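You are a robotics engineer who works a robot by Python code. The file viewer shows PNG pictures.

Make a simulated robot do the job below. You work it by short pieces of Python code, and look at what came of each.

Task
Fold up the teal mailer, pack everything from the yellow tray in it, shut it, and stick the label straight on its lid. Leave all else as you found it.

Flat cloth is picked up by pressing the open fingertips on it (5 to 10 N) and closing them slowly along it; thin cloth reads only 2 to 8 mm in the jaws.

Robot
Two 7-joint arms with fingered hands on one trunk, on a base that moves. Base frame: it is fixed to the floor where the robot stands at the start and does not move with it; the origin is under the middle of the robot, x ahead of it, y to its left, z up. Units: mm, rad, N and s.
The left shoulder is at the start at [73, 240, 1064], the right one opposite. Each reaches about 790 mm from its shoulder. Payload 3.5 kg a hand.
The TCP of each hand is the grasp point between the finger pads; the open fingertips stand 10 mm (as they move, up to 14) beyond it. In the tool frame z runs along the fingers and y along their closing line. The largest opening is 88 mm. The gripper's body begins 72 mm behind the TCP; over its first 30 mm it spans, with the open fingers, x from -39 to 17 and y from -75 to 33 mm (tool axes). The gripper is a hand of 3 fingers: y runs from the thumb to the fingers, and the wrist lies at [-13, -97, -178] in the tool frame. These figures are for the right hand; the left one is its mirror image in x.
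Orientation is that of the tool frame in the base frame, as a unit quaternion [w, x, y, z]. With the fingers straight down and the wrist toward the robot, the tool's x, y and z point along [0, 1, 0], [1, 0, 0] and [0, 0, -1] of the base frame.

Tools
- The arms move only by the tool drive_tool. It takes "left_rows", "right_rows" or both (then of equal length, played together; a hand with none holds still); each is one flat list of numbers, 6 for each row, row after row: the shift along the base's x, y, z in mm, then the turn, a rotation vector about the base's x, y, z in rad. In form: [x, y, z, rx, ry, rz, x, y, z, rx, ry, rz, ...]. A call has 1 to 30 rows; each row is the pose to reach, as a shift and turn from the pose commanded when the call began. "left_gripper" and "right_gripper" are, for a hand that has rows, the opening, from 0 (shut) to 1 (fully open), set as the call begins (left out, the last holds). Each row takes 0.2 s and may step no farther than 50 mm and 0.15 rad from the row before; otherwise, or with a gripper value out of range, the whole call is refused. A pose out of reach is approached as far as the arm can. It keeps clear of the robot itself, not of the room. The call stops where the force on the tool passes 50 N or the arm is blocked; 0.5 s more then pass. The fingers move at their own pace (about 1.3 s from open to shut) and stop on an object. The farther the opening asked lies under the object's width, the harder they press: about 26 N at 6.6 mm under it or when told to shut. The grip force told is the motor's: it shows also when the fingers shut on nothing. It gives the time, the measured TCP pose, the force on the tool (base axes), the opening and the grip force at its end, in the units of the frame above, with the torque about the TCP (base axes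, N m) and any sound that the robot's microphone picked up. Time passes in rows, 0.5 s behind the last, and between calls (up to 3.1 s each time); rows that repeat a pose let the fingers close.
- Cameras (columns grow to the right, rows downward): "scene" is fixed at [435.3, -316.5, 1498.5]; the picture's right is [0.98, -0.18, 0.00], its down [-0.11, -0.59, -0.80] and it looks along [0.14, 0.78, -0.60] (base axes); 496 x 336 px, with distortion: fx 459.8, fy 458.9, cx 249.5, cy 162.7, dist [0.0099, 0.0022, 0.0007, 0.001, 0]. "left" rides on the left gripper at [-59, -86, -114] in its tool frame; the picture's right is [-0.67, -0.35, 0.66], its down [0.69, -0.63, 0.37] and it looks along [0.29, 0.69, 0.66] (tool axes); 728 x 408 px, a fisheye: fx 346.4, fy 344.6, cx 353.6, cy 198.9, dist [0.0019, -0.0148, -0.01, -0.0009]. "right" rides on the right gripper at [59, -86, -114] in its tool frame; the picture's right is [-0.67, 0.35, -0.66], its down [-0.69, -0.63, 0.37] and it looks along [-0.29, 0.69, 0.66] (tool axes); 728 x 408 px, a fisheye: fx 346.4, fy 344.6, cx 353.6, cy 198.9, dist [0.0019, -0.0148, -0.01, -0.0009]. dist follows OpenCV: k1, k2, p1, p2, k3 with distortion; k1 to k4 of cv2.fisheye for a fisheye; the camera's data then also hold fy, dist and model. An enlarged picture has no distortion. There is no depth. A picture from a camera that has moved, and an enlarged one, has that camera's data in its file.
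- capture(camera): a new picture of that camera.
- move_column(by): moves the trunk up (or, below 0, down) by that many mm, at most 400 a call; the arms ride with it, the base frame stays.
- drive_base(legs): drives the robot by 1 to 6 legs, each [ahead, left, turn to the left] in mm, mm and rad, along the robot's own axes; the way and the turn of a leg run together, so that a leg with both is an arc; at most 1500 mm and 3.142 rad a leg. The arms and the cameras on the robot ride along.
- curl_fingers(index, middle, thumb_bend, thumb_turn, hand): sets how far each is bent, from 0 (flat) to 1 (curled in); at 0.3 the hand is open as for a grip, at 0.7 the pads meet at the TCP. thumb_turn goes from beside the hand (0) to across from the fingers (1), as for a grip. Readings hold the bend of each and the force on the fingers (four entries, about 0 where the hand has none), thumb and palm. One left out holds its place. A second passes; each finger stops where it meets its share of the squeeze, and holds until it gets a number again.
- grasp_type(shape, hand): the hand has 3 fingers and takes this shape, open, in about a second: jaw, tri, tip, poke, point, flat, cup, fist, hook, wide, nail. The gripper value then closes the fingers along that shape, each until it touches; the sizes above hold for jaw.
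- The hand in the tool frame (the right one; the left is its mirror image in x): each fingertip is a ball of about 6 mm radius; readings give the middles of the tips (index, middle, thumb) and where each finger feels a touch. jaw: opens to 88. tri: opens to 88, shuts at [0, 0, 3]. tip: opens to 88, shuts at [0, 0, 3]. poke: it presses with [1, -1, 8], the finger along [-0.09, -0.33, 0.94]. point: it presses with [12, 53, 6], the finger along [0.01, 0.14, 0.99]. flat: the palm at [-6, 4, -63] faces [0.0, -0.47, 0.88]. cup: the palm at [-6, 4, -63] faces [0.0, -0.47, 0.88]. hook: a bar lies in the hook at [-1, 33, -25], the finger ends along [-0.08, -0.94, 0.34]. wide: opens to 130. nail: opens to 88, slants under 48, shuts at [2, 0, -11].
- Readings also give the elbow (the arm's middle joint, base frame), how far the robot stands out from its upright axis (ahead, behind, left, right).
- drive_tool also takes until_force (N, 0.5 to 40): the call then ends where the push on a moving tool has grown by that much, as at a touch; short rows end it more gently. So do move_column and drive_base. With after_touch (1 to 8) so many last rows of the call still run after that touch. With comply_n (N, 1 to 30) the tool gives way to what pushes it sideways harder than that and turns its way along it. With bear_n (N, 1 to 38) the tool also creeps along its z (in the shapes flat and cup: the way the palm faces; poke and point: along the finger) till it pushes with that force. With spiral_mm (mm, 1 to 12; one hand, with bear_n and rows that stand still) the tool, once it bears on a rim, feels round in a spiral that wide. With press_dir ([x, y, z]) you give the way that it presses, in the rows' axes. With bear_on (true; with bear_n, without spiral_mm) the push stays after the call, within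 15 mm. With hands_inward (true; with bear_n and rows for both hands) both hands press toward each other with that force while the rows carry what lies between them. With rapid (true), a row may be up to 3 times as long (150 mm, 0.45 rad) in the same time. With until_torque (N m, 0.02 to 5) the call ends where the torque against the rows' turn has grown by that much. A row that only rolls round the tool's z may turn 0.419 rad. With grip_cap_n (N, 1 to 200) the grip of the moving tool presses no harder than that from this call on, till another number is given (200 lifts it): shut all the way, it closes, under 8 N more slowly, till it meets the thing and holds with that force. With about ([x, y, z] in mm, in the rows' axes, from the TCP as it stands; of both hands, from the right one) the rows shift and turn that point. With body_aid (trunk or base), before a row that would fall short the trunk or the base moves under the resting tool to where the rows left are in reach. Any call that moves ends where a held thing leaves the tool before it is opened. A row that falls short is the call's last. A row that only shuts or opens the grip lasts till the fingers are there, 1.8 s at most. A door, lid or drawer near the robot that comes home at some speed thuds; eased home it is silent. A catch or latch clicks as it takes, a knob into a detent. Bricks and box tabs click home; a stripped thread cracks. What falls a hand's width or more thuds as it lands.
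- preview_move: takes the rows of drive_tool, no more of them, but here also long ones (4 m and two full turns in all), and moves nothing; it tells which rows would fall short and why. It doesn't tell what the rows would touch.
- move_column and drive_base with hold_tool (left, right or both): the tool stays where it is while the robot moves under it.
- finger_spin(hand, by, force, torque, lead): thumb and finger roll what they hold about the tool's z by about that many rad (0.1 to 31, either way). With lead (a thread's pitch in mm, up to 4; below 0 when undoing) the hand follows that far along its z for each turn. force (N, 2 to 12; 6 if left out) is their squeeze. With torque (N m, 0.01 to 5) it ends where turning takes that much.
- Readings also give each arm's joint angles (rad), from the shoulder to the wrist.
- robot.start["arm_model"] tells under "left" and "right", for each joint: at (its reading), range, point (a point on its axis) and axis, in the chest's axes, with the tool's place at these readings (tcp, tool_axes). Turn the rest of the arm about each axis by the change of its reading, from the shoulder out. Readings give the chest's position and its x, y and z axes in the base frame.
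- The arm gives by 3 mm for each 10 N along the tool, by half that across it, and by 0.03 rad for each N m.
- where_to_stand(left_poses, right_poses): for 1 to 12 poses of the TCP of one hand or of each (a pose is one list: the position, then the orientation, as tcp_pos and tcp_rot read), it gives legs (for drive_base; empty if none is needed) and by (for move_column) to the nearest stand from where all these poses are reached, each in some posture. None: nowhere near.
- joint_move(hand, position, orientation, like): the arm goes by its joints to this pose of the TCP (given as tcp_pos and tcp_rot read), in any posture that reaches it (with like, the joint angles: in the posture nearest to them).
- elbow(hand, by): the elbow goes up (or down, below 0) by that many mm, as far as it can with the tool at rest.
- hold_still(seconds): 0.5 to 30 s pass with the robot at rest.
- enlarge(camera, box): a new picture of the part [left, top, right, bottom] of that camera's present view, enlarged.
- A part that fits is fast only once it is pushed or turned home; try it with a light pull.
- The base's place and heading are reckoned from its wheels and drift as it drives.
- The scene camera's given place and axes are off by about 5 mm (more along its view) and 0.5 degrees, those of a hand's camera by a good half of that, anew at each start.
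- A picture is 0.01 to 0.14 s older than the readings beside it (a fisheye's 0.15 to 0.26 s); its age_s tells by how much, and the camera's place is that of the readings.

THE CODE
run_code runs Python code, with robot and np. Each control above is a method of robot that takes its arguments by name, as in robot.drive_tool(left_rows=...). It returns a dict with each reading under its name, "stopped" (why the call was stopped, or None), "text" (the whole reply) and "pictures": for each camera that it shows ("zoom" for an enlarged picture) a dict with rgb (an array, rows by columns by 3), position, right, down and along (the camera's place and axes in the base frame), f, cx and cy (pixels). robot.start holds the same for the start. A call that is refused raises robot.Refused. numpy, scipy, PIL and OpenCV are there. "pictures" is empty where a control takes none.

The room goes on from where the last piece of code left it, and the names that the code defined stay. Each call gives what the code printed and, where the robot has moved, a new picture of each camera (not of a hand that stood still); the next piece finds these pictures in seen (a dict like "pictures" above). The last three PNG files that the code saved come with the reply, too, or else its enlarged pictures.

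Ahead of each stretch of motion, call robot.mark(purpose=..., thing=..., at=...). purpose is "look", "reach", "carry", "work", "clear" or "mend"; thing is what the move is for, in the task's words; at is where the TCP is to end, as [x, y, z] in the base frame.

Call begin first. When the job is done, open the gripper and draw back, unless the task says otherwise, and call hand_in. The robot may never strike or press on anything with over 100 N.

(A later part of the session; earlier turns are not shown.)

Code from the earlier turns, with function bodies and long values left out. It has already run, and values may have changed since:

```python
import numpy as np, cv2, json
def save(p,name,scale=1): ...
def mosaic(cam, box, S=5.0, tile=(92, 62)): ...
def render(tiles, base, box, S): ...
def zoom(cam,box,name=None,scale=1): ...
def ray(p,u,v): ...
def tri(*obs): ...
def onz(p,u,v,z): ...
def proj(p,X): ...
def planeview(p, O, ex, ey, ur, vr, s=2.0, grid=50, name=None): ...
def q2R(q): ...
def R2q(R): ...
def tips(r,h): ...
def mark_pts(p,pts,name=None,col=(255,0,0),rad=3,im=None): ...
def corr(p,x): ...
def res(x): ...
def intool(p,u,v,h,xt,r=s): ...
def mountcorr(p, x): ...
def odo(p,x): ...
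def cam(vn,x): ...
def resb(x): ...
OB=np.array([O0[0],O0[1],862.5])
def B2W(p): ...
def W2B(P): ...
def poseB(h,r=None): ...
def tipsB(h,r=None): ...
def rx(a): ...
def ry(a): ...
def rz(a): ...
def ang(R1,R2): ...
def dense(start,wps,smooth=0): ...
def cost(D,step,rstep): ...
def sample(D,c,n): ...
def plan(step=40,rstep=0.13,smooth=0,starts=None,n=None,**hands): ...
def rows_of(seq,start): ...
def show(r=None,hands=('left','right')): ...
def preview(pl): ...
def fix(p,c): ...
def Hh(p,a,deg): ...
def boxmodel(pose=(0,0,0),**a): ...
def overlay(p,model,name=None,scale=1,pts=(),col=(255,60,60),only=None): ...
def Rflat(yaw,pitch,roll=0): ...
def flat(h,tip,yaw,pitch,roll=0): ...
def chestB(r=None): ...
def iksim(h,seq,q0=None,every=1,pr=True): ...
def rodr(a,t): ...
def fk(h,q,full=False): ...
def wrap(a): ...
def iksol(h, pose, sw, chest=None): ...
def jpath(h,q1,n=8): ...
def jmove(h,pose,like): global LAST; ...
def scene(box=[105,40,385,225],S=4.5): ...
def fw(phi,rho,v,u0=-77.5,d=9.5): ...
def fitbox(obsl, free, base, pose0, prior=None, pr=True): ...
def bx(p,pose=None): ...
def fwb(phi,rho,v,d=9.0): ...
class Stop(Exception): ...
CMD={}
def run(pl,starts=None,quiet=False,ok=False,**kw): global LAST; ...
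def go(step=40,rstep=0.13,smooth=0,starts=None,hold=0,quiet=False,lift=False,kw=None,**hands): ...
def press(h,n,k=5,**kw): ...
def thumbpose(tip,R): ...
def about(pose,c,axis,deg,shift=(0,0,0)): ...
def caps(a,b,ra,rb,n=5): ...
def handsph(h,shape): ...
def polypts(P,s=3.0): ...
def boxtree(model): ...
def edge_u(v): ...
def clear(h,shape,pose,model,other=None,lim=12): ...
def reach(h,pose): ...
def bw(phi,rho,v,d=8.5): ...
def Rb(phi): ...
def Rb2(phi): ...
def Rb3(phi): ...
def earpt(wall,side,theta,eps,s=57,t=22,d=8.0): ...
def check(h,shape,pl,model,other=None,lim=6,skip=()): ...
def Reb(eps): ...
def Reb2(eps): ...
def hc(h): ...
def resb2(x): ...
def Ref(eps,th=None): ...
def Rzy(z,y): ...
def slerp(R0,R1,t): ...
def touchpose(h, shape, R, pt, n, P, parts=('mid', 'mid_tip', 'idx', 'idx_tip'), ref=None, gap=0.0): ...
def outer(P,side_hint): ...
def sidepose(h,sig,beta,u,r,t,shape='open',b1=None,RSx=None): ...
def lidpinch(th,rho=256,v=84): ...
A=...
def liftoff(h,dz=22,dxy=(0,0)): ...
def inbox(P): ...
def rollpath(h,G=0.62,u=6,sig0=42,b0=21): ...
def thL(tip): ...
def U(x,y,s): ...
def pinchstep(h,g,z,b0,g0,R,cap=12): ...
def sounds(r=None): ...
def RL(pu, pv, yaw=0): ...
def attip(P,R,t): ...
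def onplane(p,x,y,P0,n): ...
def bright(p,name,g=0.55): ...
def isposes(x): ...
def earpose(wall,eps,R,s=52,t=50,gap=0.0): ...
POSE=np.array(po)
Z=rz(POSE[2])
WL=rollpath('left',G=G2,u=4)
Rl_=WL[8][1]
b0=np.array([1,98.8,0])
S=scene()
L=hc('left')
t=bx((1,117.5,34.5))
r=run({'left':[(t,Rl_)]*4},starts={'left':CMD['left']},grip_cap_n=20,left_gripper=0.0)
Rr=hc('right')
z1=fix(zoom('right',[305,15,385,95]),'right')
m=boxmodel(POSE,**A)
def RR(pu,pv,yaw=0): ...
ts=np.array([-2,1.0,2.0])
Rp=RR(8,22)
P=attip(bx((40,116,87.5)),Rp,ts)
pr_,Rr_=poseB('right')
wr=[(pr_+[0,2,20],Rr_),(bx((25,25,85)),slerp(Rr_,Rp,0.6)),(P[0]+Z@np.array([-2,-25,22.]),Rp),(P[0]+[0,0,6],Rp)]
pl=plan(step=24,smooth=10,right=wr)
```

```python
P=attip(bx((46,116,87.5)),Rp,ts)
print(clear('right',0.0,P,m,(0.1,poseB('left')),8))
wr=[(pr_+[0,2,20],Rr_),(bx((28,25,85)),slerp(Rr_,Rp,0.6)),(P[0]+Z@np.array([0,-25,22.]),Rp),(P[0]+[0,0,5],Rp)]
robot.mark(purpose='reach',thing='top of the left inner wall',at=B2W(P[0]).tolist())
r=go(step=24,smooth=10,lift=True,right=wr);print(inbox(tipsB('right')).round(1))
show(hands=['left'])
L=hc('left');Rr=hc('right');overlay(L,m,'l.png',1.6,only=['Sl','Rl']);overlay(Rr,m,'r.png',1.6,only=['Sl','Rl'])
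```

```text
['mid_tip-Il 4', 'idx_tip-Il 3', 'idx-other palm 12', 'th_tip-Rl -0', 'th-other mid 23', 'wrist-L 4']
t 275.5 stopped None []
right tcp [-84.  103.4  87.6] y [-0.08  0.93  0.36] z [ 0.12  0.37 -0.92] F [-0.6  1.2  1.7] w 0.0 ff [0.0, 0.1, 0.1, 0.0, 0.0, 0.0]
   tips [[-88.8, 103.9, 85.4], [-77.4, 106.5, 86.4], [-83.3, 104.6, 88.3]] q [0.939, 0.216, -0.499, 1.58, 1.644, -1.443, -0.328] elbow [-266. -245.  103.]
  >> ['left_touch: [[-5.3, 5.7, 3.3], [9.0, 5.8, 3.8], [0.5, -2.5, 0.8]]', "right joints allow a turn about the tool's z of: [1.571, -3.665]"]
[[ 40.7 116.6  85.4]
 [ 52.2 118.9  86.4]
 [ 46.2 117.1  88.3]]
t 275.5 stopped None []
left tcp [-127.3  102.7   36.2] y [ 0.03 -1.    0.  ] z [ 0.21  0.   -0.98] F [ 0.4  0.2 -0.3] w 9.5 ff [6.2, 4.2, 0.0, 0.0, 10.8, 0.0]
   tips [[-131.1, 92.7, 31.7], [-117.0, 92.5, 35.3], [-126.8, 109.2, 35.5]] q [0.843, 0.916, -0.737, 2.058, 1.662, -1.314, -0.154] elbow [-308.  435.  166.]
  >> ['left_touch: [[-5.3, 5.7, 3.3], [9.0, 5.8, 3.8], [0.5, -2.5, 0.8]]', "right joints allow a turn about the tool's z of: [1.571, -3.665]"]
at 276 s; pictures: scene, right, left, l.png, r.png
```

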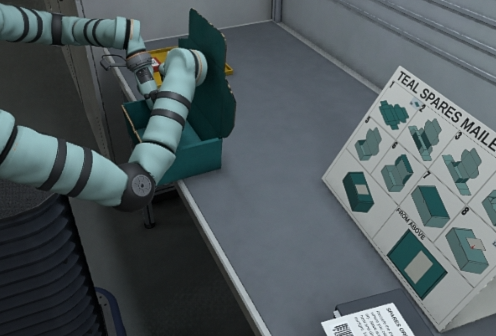

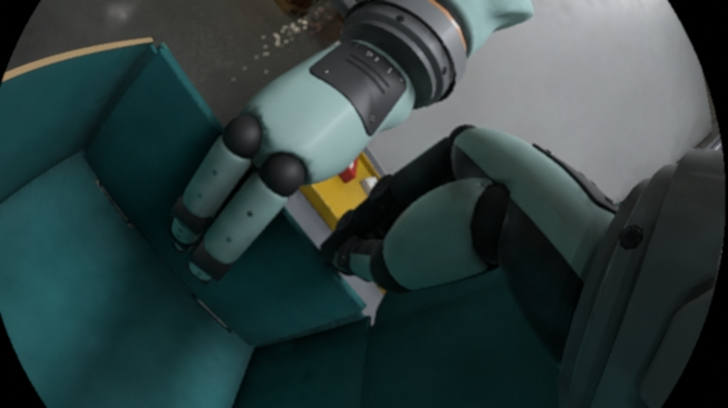

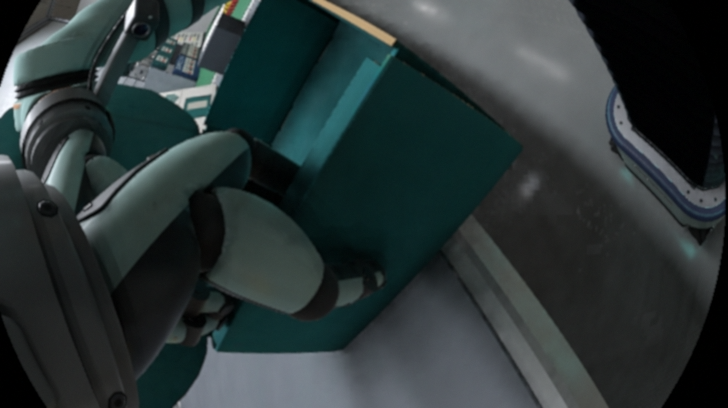

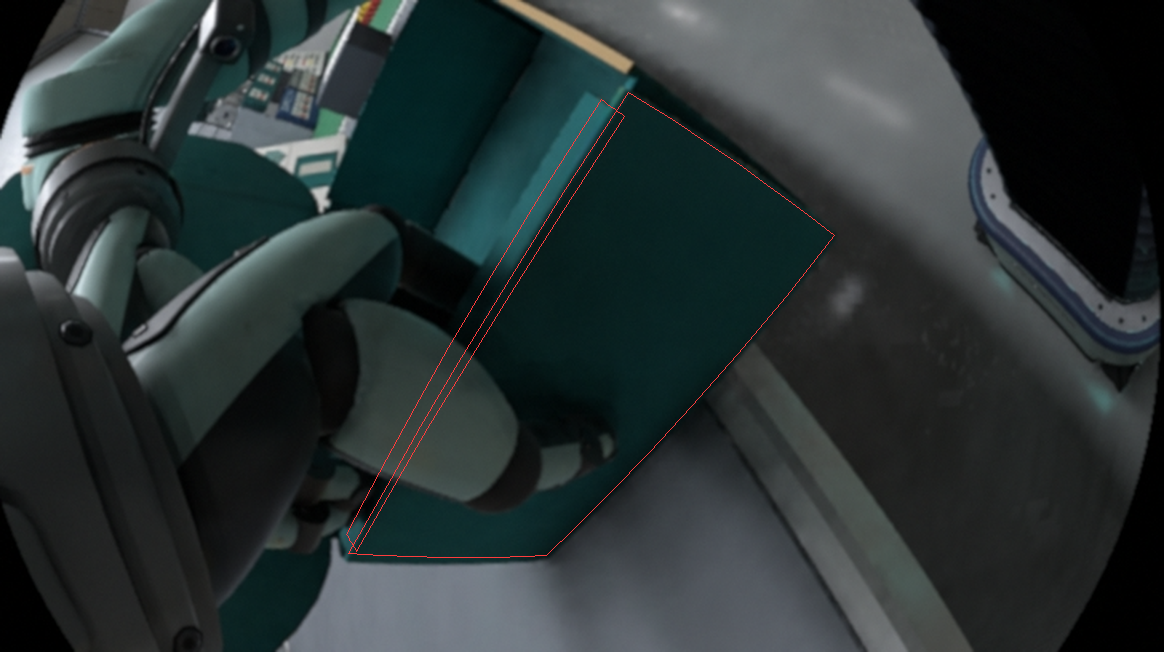

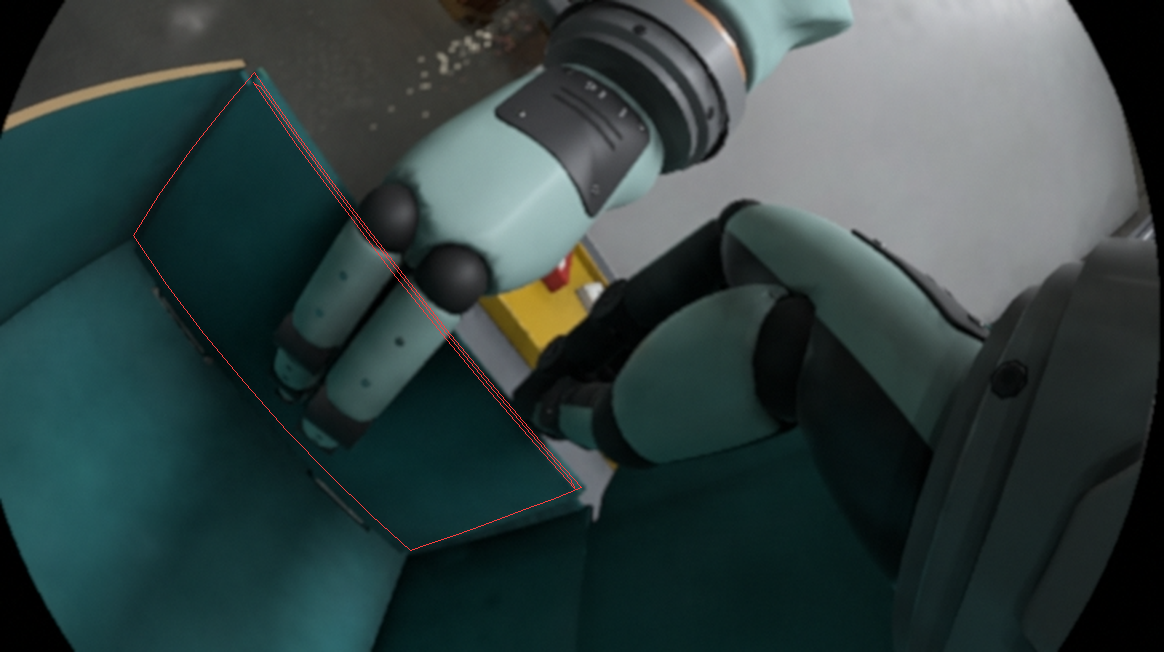

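```python
pr_,Rr_=poseB('right');pL,RLc=CMD['left']
a=pr_+Z@np.array([0,-4,1.0])
rowsR=[(a,Rr_)]+[(a-[0,0,d],Rr_) for d in(3,6,9,12,15,15)]
rowsL=[(pL-[0,0,d],RLc) for d in(0,2,4,5,6,6,6)]
robot.mark(purpose='work',thing='top of the left inner wall',at=B2W(a-[0,0,5]).tolist())
r=run({'right':rowsR,'left':rowsL},starts={'left':CMD['left']},until_force=33,grip_cap_n=8);print(sounds(),inbox(tipsB('right')).round(1))
Rr=hc('right');save(Rr,'r.png',1.6)
z1=fix(zoom('right',[170,270,250,350]),'right');bright(z1,'z1.png')
```

```text
t 277.4 stopped None [('heard', 'click, click')]
right tcp [-85.7  95.4  86.9] y [-0.08  0.92  0.37] z [ 0.12  0.38 -0.92] F [ 3.9 -1.1 28.8] w 0.0 ff [33.0, 0.1, 0.0, 0.0, 0.0, 0.0]
   tips [[-90.8, 99.2, 84.9], [-75.2, 100.2, 87.1], [-83.5, 96.9, 87.2]] q [0.922, 0.225, -0.49, 1.581, 1.658, -1.433, -0.354] elbow [-271. -246.   96.]
left tcp [-127.6  101.7   30.3] y [ 0.03 -1.    0.  ] z [ 0.22  0.   -0.98] F [1.6 1.9 4.7] w 9.2 ff [2.2, 3.1, 0.0, 0.0, 7.1, 0.1]
   tips [[-132.2, 92.6, 26.0], [-118.4, 92.9, 30.6], [-126.5, 110.5, 28.5]] q [0.834, 0.904, -0.742, 2.04, 1.649, -1.306, -0.171] elbow [-312.  435.  160.]
  >> ['left_touch: [[-4.9, 4.0, 3.2], [8.7, 5.0, 1.4], [1.1, -3.9, 2.0]]', 'right_touch: [[5.9, 2.1, 7.2], -, -]', "left joints allow a turn about the tool's z of: [1.571, -2.269]", "right joints allow a turn about the tool's z of: [1.396, -3.665]", 'heard: click, click']
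['heard: click, click'] [[ 38.6 111.9  84.9]
 [ 54.2 112.5  87.1]
 [ 45.8 109.5  87.2]]
at 277 s; pictures: scene, right, left, r.png, z1.png
```

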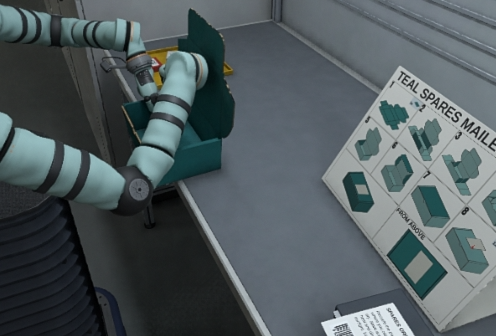

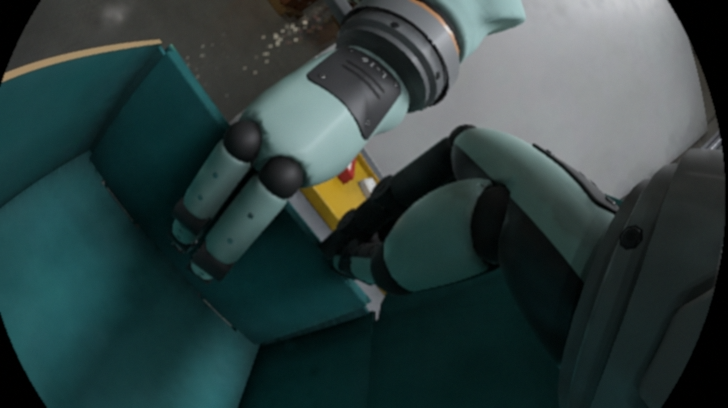

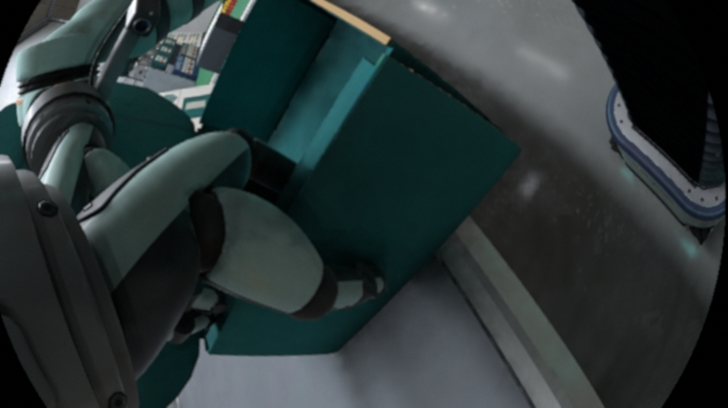

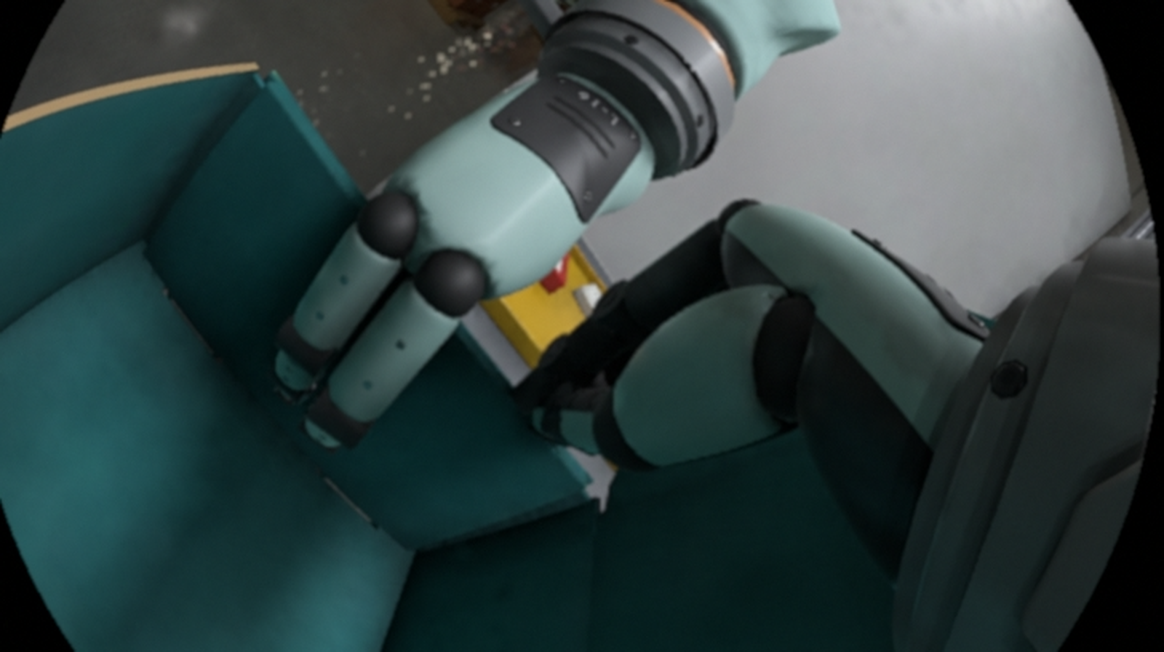

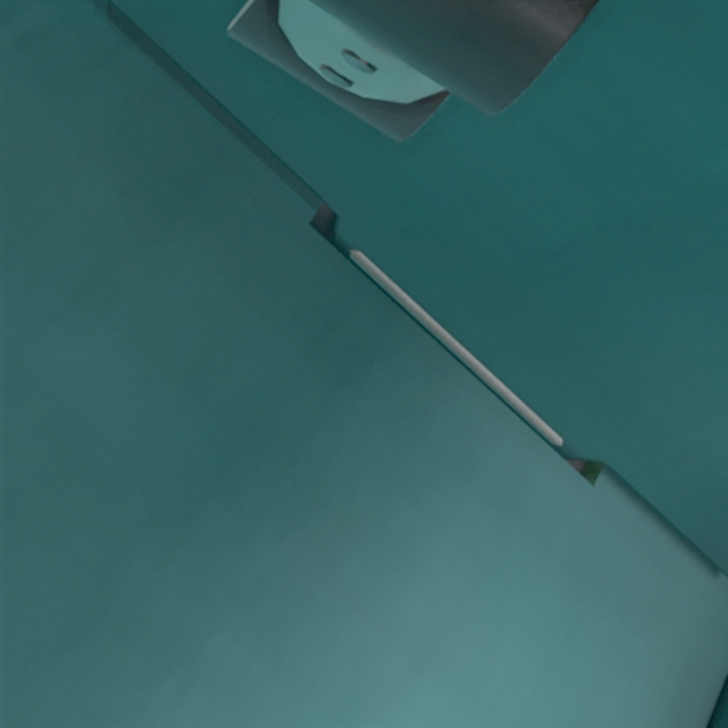

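```python
L=hc('left')
q=proj(L,B2W(np.array([bx((-40,-112,0)),bx((40,-112,0))])));print(q)
z2=fix(zoom('left',[int(q[0,0])-32,max(0,int(q[0,1])-32),int(q[0,0])+32,max(0,int(q[0,1])-32)+64]),'left');bright(z2,'z2.png')
z3=fix(zoom('right',[80,160,150,230]),'right');bright(z3,'z3.png')
z4=fix(zoom('right',[135,20,205,90]),'right');bright(z4,'z4.png')
```

```text
[[323.0703  51.6287]
 [284.4974 119.5269]]
at 277 s; pictures: z2.png, z3.png, z4.png
```

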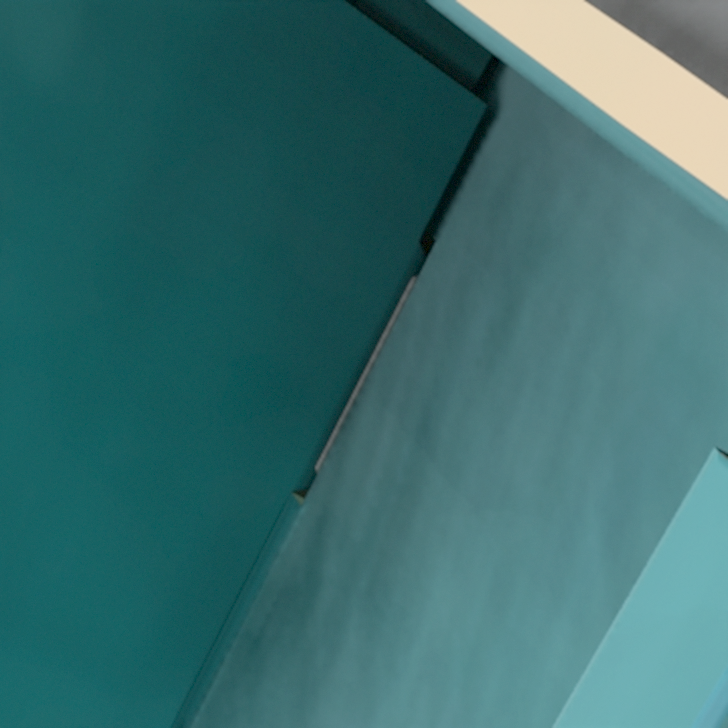

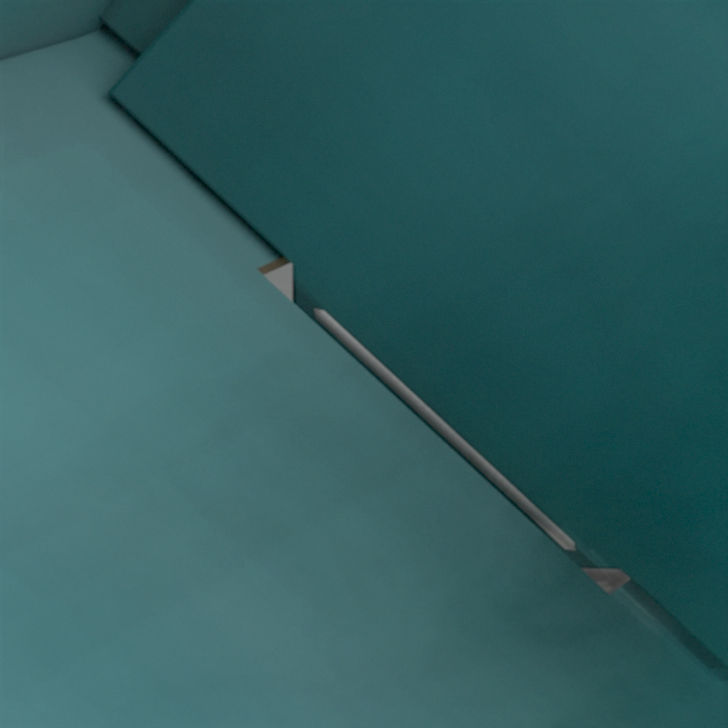

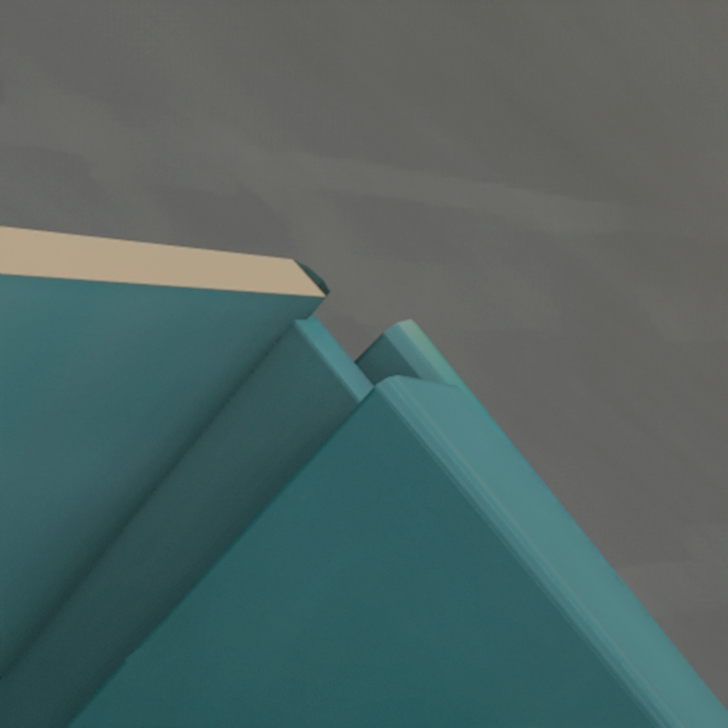

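```python
A.update(I1l=90,B=84,F=85);m=boxmodel(POSE,**A)
pr_,Rr_=poseB('right');pl_,Rl_=poseB('left')
Rw=Rzy((0.35,1,-0.25),(0,0,-1));wait=(np.array([-75,-215,225.]),Rw)
wr=[(pr_+[0,-2,14],Rr_),(pr_+[-20,-50,50],Rr_),(np.array([-115,-90,190.]),slerp(Rr_,Rw,0.55)),wait]
PR=plan(step=32,smooth=12,starts={'right':CMD['right']},right=wr)['right']
n=len(PR);d=np.array([64,1.0,0]);p0=CMD['left'][0]
s=np.clip((np.arange(1,n+1)-3)/(n-3),0,1);s=s*s*(3-2*s)
PL=[(p0+d*x+[0,0,1.5],CMD['left'][1]) for x in s]
for i,(a,b) in enumerate(zip(PL,PR)):
    mm=boxmodel(POSE+np.r_[d[:2]*s[i],0],**A)
    c=clear('right',0.0,b,mm,(0.1,a),8)
    if c and i>0: print(i,c)
print(n,reach('right',wait),reach('left',PL[-1]));preview({'right':PR,'left':PL})
q=iksim('right',PR,every=4)
```

```text
1 ['idx_tip-other mid 19', 'idx_tip-other palm 20', 'idx-other mid 22', 'idx-other palm 21']
25 405 437
25 rows: every row is in reach
left fingertips at the last pose, as now bent (base frame): [[445.0, 720.0, 888.0], [458.0, 723.0, 891.0], [446.0, 739.0, 890.0]]
right fingertips at the last pose, as now bent (base frame): [[515.0, 418.0, 1071.0], [500.0, 419.0, 1071.0], [508.0, 417.0, 1073.0]]
0 q [ 0.94  0.25 -0.49  1.6   1.68 -1.45 -0.32] err 0.0 0.0 elbow [-266. -255.  105.] wrist [-89. -67. 231.]
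4 q [ 0.94  0.45 -0.43  1.82  1.91 -1.6  -0.42] err 0.0 0.0 elbow [-264. -314.  123.] wrist [-109. -131.  282.]
8 q [ 0.96  0.56 -0.39  1.89  2.08 -1.75 -0.8 ] err 0.0 0.0 elbow [-264. -346.  141.] wrist [-119. -165.  310.]
12 q [ 0.94  0.69 -0.33  1.98  2.22 -1.89 -1.2 ] err 0.0 0.0 elbow [-273. -380.  156.] wrist [-134. -201.  333.]
16 q [ 0.9   0.8  -0.24  2.01  2.32 -2.01 -1.67] err 0.0 0.0 elbow [-290. -413.  167.] wrist [-144. -245.  349.]
20 q [ 0.83  0.86 -0.1   1.98  2.36 -2.13 -2.2 ] err 0.0 0.0 elbow [-309. -434.  167.] wrist [-142. -296.  357.]
24 q [ 0.77  0.84  0.08  1.89  2.38 -2.3  -2.75] err 0.0 0.0 elbow [-320. -435.  155.] wrist [-137. -353.  360.]
at 277 s; pictures: scene
```

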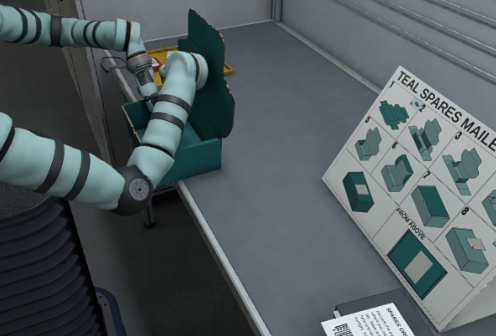

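```python
Rw=Rzy((0.2,0.5,-0.85),(0,0.85,0.5));wait=(np.array([-35,-185,255.]),Rw)
wr=[(pr_+[0,-2,14],Rr_),(pr_+[-16,-50,50],Rr_),(np.array([-85,-90,205.]),slerp(Rr_,Rw,0.55)),wait]
PR=plan(step=32,smooth=12,starts={'right':CMD['right']},right=wr)['right']
n=len(PR)
s=np.clip((np.arange(1,n+1)-3)/(n-3),0,1);s=s*s*(3-2*s)
PL=[(p0+d*x+[0,0,1.5],CMD['left'][1]) for x in s]
bad=False
for i,(a,b) in enumerate(zip(PL,PR)):
    mm=boxmodel(POSE+np.r_[d[:2]*s[i],0],**A)
    c=clear('right',0.0,b,mm,(0.1,a),4)
    if c and i>1: print(i,c);bad=True
print(n,reach('right',wait))
if not bad:
    robot.mark(purpose='carry',thing='teal mailer, slid fully onto the table',at=B2W(PL[-1][0]).tolist())
    r=run({'right':PR,'left':PL},starts={'right':CMD['right'],'left':CMD['left']},grip_cap_n=18,ok=True);print(sounds())
    S=scene();L=hc('left');save(S,'s.png');save(L,'l.png',1.6)
```

```text
12 482
t 281.1 stopped None []
right tcp [ -37.3 -189.2  255.5] y [0.   0.86 0.51] z [ 0.2   0.5  -0.84] F [ 0.3  0.  -0.5] w 0.0 ff [0.0, 0.0, 0.0, 0.0, 0.0, 0.1]
   tips [[-43.1, -190.7, 251.8], [-28.4, -194.8, 255.1], [-38.0, -182.5, 264.3]] q [0.941, 0.833, -0.04, 1.562, 2.44, -1.751, -0.358] elbow [-284. -417.  185.]
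left tcp [-63.2 103.8  31.8] y [ 0.03 -1.    0.  ] z [ 0.21  0.   -0.98] F [ 0.  -0.7  1.4] w 7.0 ff [8.5, 7.4, 0.1, 0.0, 15.3, 0.0]
   tips [[-67.8, 94.6, 27.5], [-52.6, 94.6, 31.9], [-63.0, 110.6, 30.6]] q [0.925, 0.819, -0.724, 1.778, 1.747, -1.34, -0.337] elbow [-284.  409.  164.]
  >> ['left_touch: [[-5.6, 6.1, 3.0], [10.5, 6.9, 3.2], [-0.1, -2.9, 1.8]]', "left joints allow a turn about the tool's z of: [3.84, -2.618]", "right joints allow a turn about the tool's z of: [2.618, -0.524]"]
[]
at 281 s; pictures: scene, right, left, s.png, l.png
```

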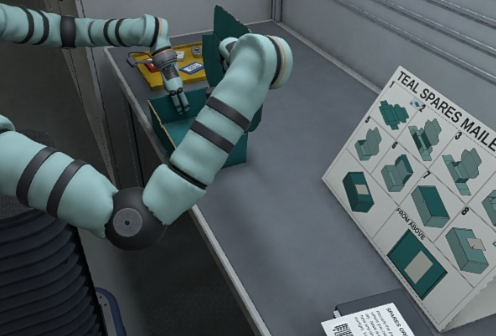

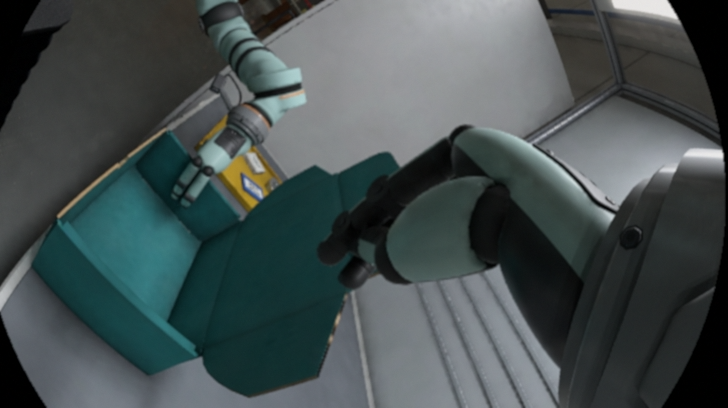

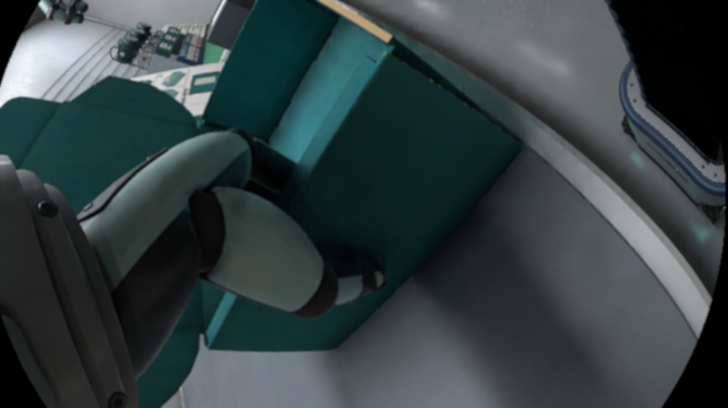

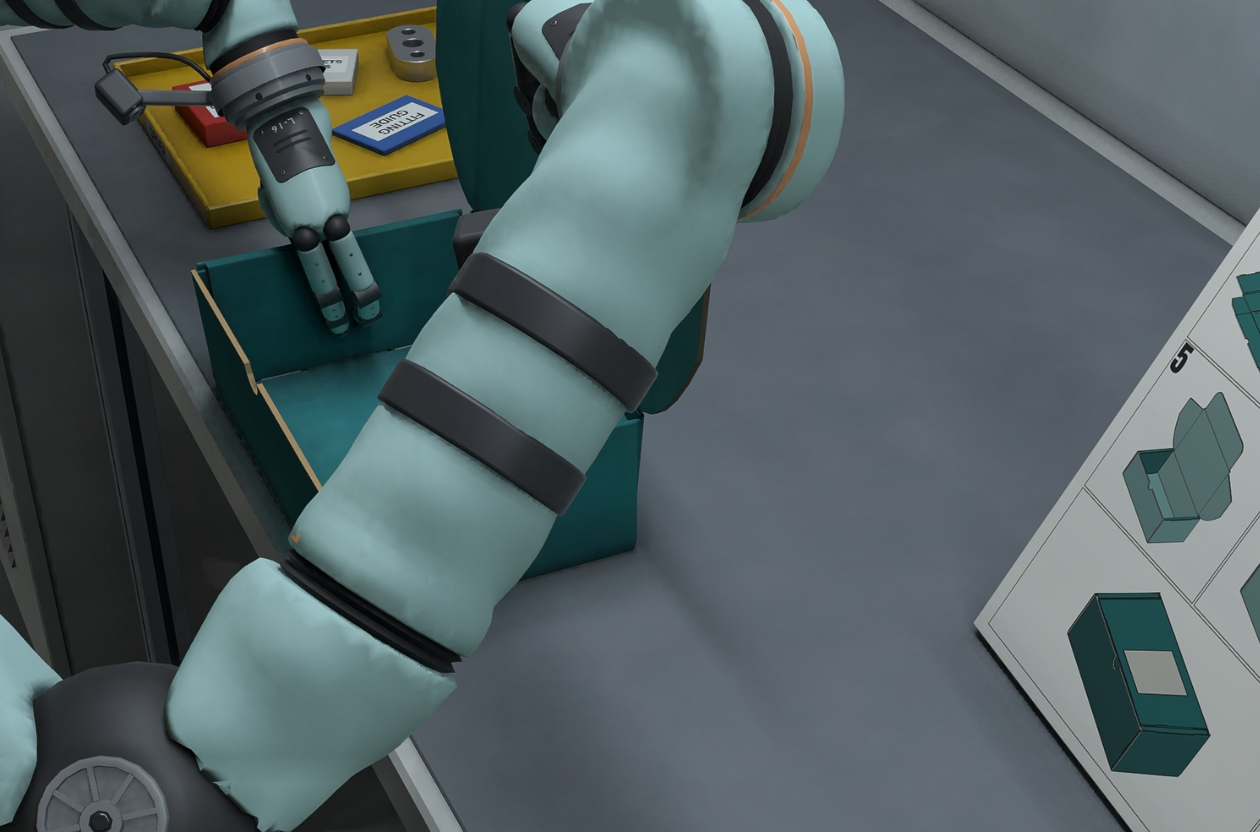

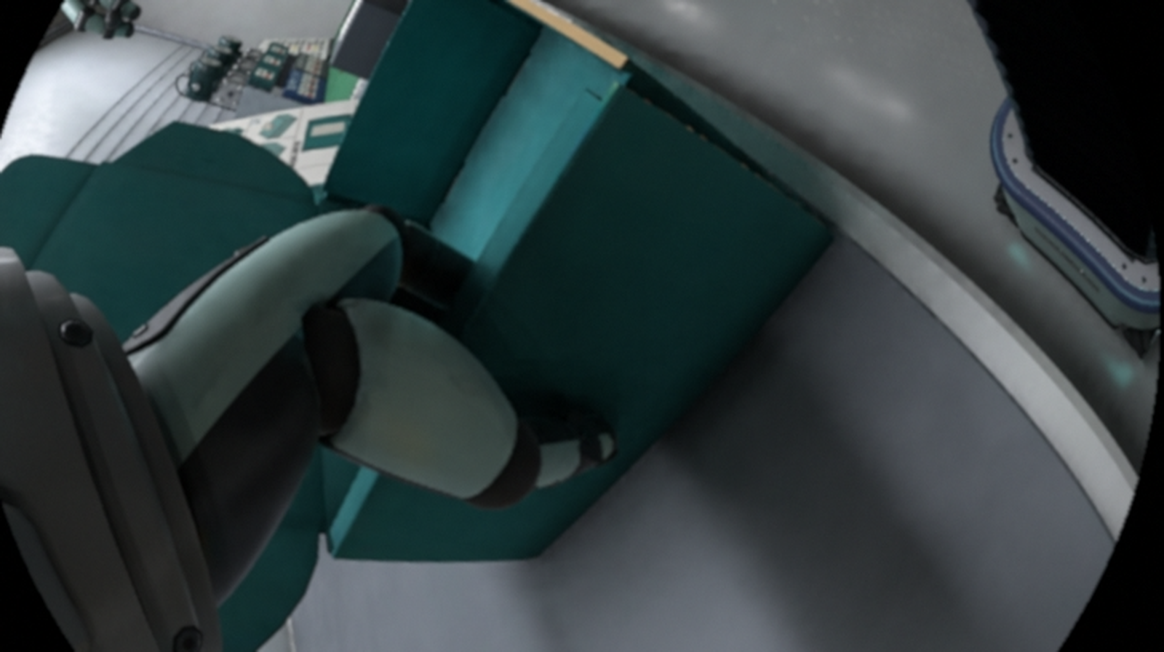

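```python
Rr=hc('right')
obs=[(S,'Sr',1,636,548),(S,'F',2,194,271),(S,'B',3,642,414),(L,'Sl',0,*U(832,236,1.6)),(L,'Sl',1,*U(538,556,1.6)),(L,'Sl',3,*U(627,86,1.6)),(Rr,'Sr',0,33,265),(Rr,'Sr',1,150,375),(Rr,'Dr',5,249,396),(Rr,'Dr',6,318,377),(Rr,'Dl',6,315,165)]
po,A2=fitbox(obs,['B','F','Dr'],A,POSE+np.r_[64,1,0])
POSE=np.array(po);A.update(A2);Z=rz(POSE[2]);m=boxmodel(POSE,**A)
overlay(Rr,m,'r.png',1.6)
def Rg(ang,pitch=0,roll=0):
    # fingers down, closing line at ang (deg from +u); pitch about the closing line, roll about tool x
    R=Rzy((0,0,-1),(np.cos(np.radians(ang)),np.sin(np.radians(ang)),0))
    return R@ry(pitch)@rx(roll)
blue=np.array([(12.6,382.3),(78.5,415),(100.8,369.7),(36.2,337.2)]);cb=blue.mean(0)
for pt in(-7,7):
    R=Rg(-63.5,pt);print(pt,R[:,2].round(2),reach('left',(np.r_[cb,9],R)),reach('left',(np.r_[cb,70],R)))
```

```text
pose [-62.8 -12.9   1.1] {'F': 86.4, 'B': 84.2, 'L': -0.1, 'EFr': 90.0, 'Dr': 2.3, 'Dl': 0.0, 'EBr': 90.0, 'EBl': 90.0, 'Sr': 90.0, 'Ir': 180.0, 'I1r': 90.0, 'Sl': 90.0, 'EFl': 90.0, 'Il': 180.0, 'I1l': 90.0} res [-4. -5. -1. -4. -1. -0. -2. -3. -0. -0. -9. -2.  1. -4.  1. -5.  1. -1.  1. -1.  2. -0.]
-7 [-0.11 -0.05 -0.99] 617 610
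7 [ 0.11  0.05 -0.99] 574 566
at 281 s; pictures: r.png
```

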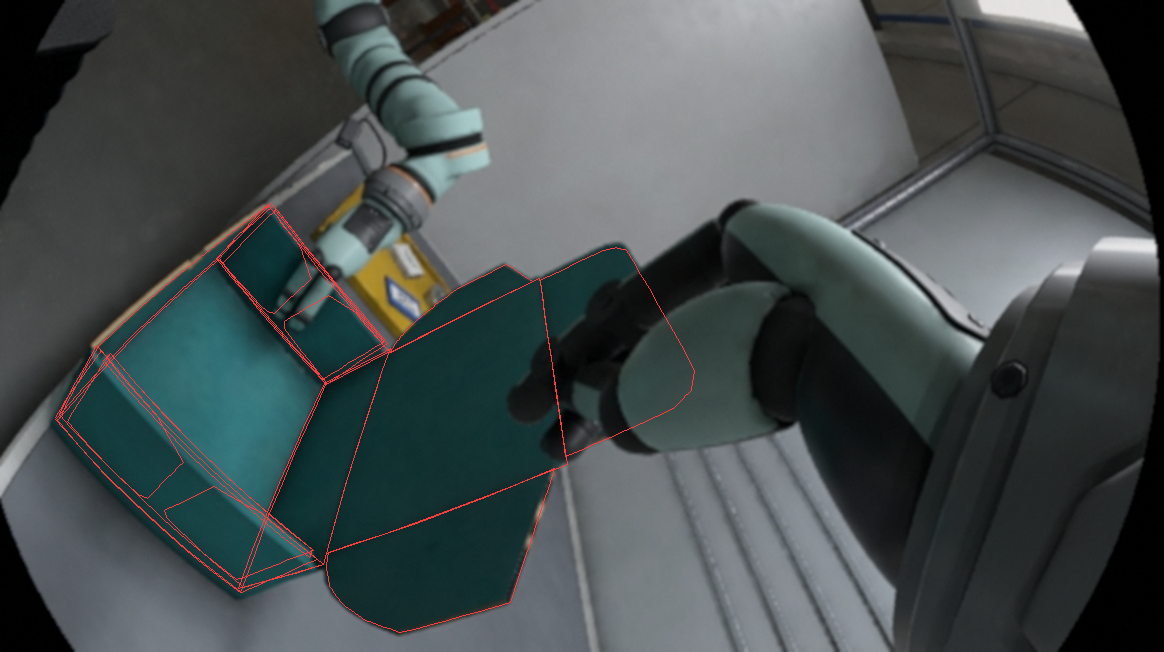

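```python
Rb=Rg(-63.5,4);preb=(np.r_[cb,62],Rb)
pl_,Rl_=poseB('left')
wl=[(pl_+[-2,2,40],Rl_),(pl_+[-6,10,76],Rl_),(np.array([-62,235,108.]),slerp(Rl_,Rb,0.5)),(np.array([35,350,90.]),Rb),preb]
pl=plan(step=34,smooth=14,left=wl);check('left',0.78,pl['left'][1:],m,None,lim=8)
pl['left']=[poseB('left')]+pl['left']
robot.mark(purpose='reach',thing='blue fitting guide',at=B2W(np.r_[cb,9]).tolist())
r=run(pl,left_gripper=0.78);print(sounds())
S2=scene([120,35,250,100],9);L=hc('left')
items={'red':np.c_[[(-77.5,465.3),(-36.5,469.1),(-31.5,400.6),(-71.2,397.3)],[20]*4],'white':np.c_[[(14.7,510.6),(66.3,489.9),(45.5,439.1),(-5.7,459.3)],[14.3]*4],'blue':np.c_[blue,[6.6]*4]}
overlay(S2,items,'s.png');overlay(L,items,'l.png',1.6,pts=[np.array(x) for x in((106.9,495.1,19.3),(103.4,474.4,19.3),(100,454,19.3))])
Rr=hc('right');overlay(Rr,m,'r.png',1.6)
```

```text
t 286.2 stopped None []
left tcp [ 58.4 378.7  60.5] y [ 0.44 -0.9  -0.  ] z [ 0.06  0.03 -1.  ] F [-0.1 -0.7  1. ] w 68.3 ff [0.0, 0.0, 0.0, 0.1, 0.1, 0.0]
   tips [[72.8, 340.4, 56.5], [84.5, 346.4, 58.6], [40.0, 415.9, 58.4]] q [1.096, 0.956, -0.552, 0.843, 2.162, -1.613, -0.719] elbow [-269.  431.  227.]
  >> ["left joints allow a turn about the tool's z of: [0.175, -3.142]"]
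[]
at 288 s; pictures: scene, left, s.png, l.png, r.png
```

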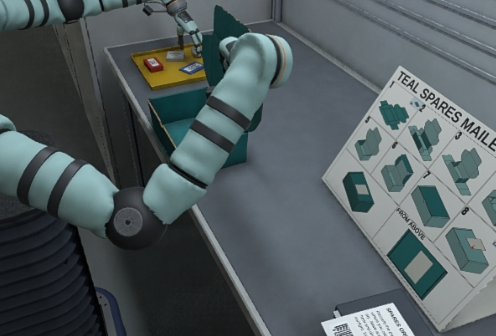

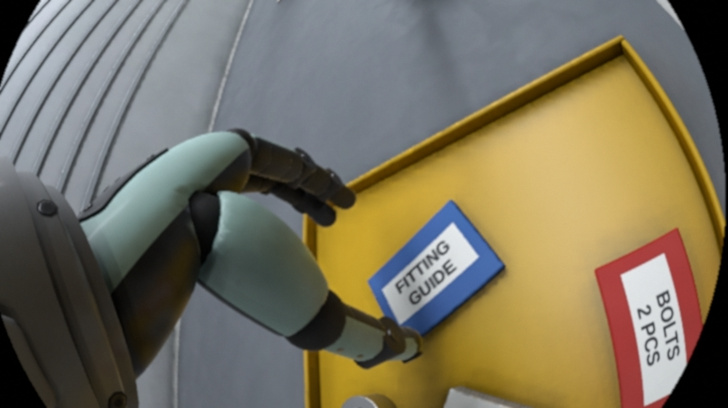

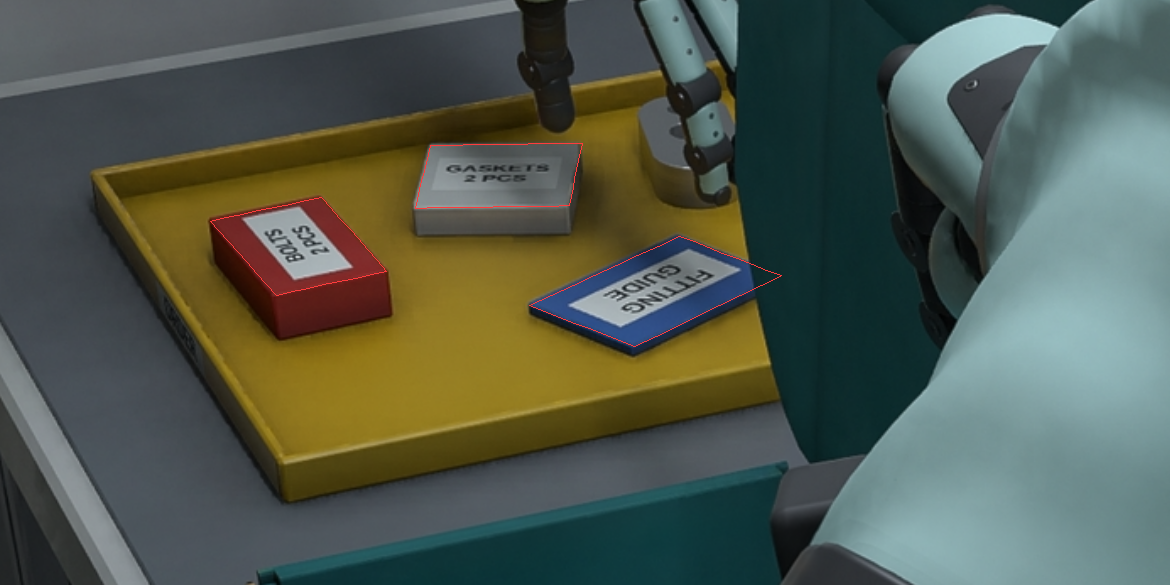

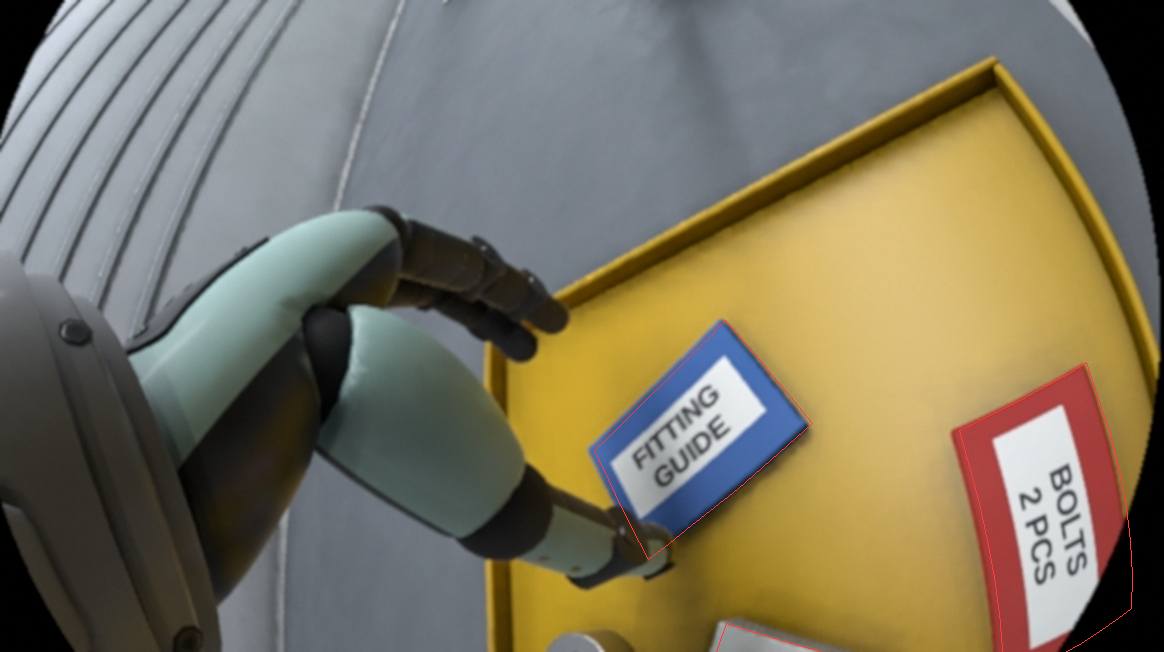

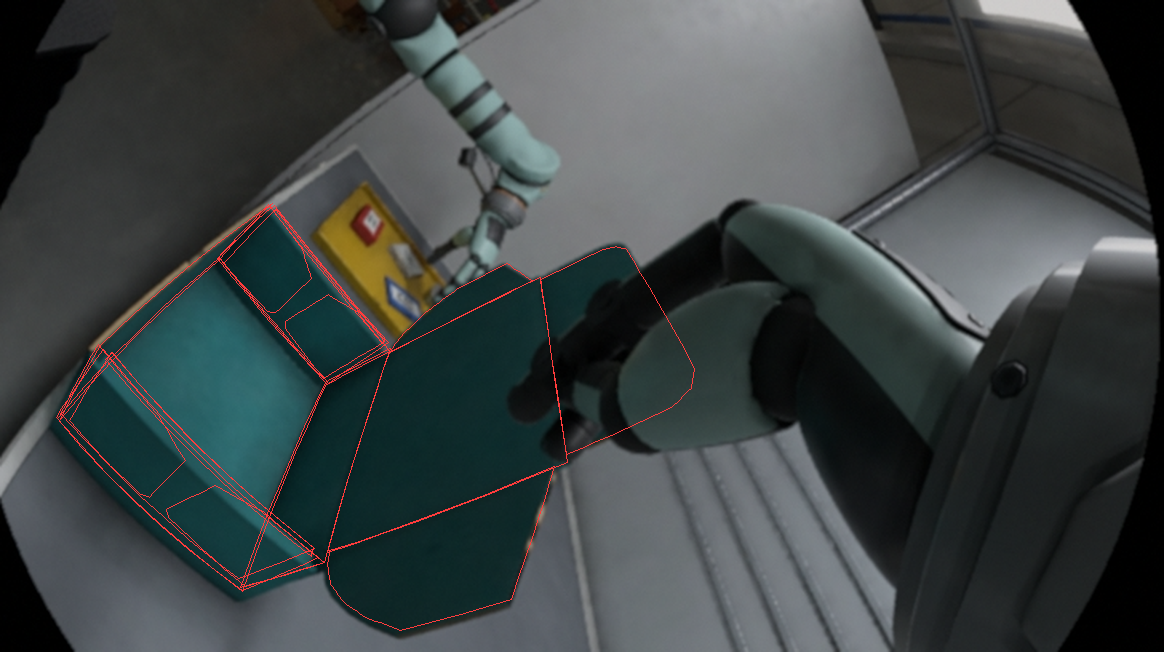

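```python
z1=fix(zoom('left',[355,185,525,355]),'left');save(z1,'z1.png')
S3=scene([172,55,212,78],24);save(S3,'s.png')
```

```text
at 291 s; pictures: z1.png, s.png
```

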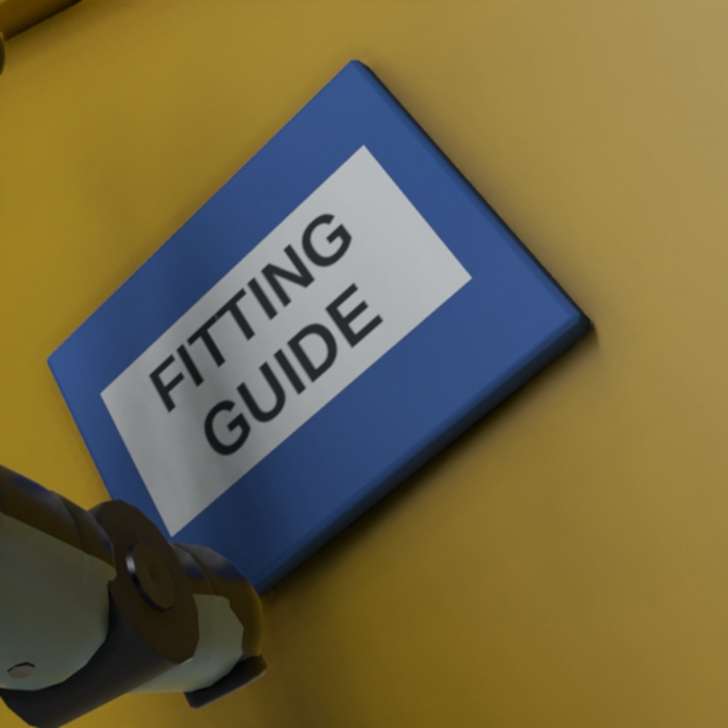

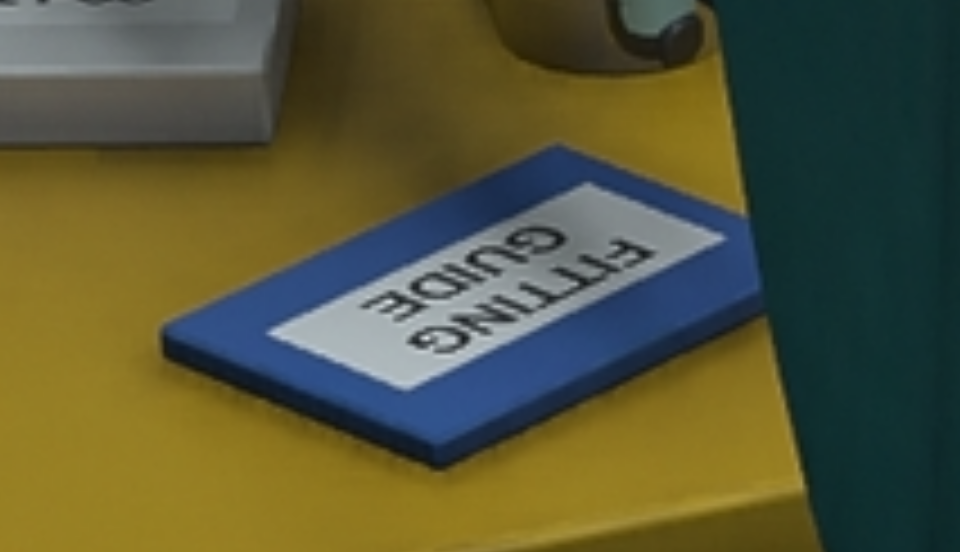

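```python
def onzB(p,x,y,z): return W2B(onz(p,x,y,z+OB[2]))
c=np.array([onzB(z1,x,y,6.0) for x,y in((355,60),(588,320),(48,358))]);print(c.round(1),np.linalg.norm(c[0]-c[1]),np.linalg.norm(c[0]-c[2]))
cb2=(c[1]+c[2])/2;ang=np.degrees(np.arctan2(*(c[2]-c[0])[[1,0]]))-90;print(cb2,ang)
Rb=Rg(ang,2,-1.0);print(Rb[:,1].round(3),Rb[:,2].round(3))
if Rb[2,1]<0: Rb=Rg(ang,2,1.0)
off=poseB('left')[0]-CMD['left'][0];print(off)
g0=np.r_[cb2[:2]-off[:2]*0.5,16]
r=go(step=16,quiet=True,kw=dict(left_gripper=0.68),left=[(g0,Rb)])
r=go(step=3,kw=dict(until_force=3),left=[(g0-[0,0,11],Rb)])
L=hc('left');save(L,'l.png',1.6)
```

```text
[[ 37.9 336.1   6. ]
 [ 14.2 382.7   6. ]
 [104.1 368.4   6. ]] 52.227387451412916 73.63871264491253
[ 59.1584 375.5526   6.    ] -63.981964369266265
[ 0.438 -0.899  0.017] [ 0.039 -0.    -0.999]
[ 1.3319  2.6677 -1.5   ]
Traceback (most recent call last):
  File "code133", line 8, in <module>
    r=go(step=16,quiet=True,kw=dict(left_gripper=0.68),left=[(g0,Rb)])
  File "code34", line 3, in go
    pl=plan(step=step,rstep=rstep,smooth=smooth,starts=starts,**hands)
  File "code13", line 41, in plan
    Ds={h:dense((starts or {}).get(h) or poseB(h),w,smooth) for h,w in hands.items()}
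          ~~~~~^^^^^^^^^^^^^^^^^^^^^^^^^^^^^^^^^^^^^^^^^^^^
  File "code13", line 18, in dense
    p=np.asarray(p,float);n=max(1,int(np.ceil(max(np.linalg.norm(p-P[-1])/2,ang(Rs[-1],R)/0.006))))
                                                                            ~~~^^^^^^^^^^
TypeError: 'numpy.float64' object is not callable
at 291 s; pictures: none, as the robot has not moved
```

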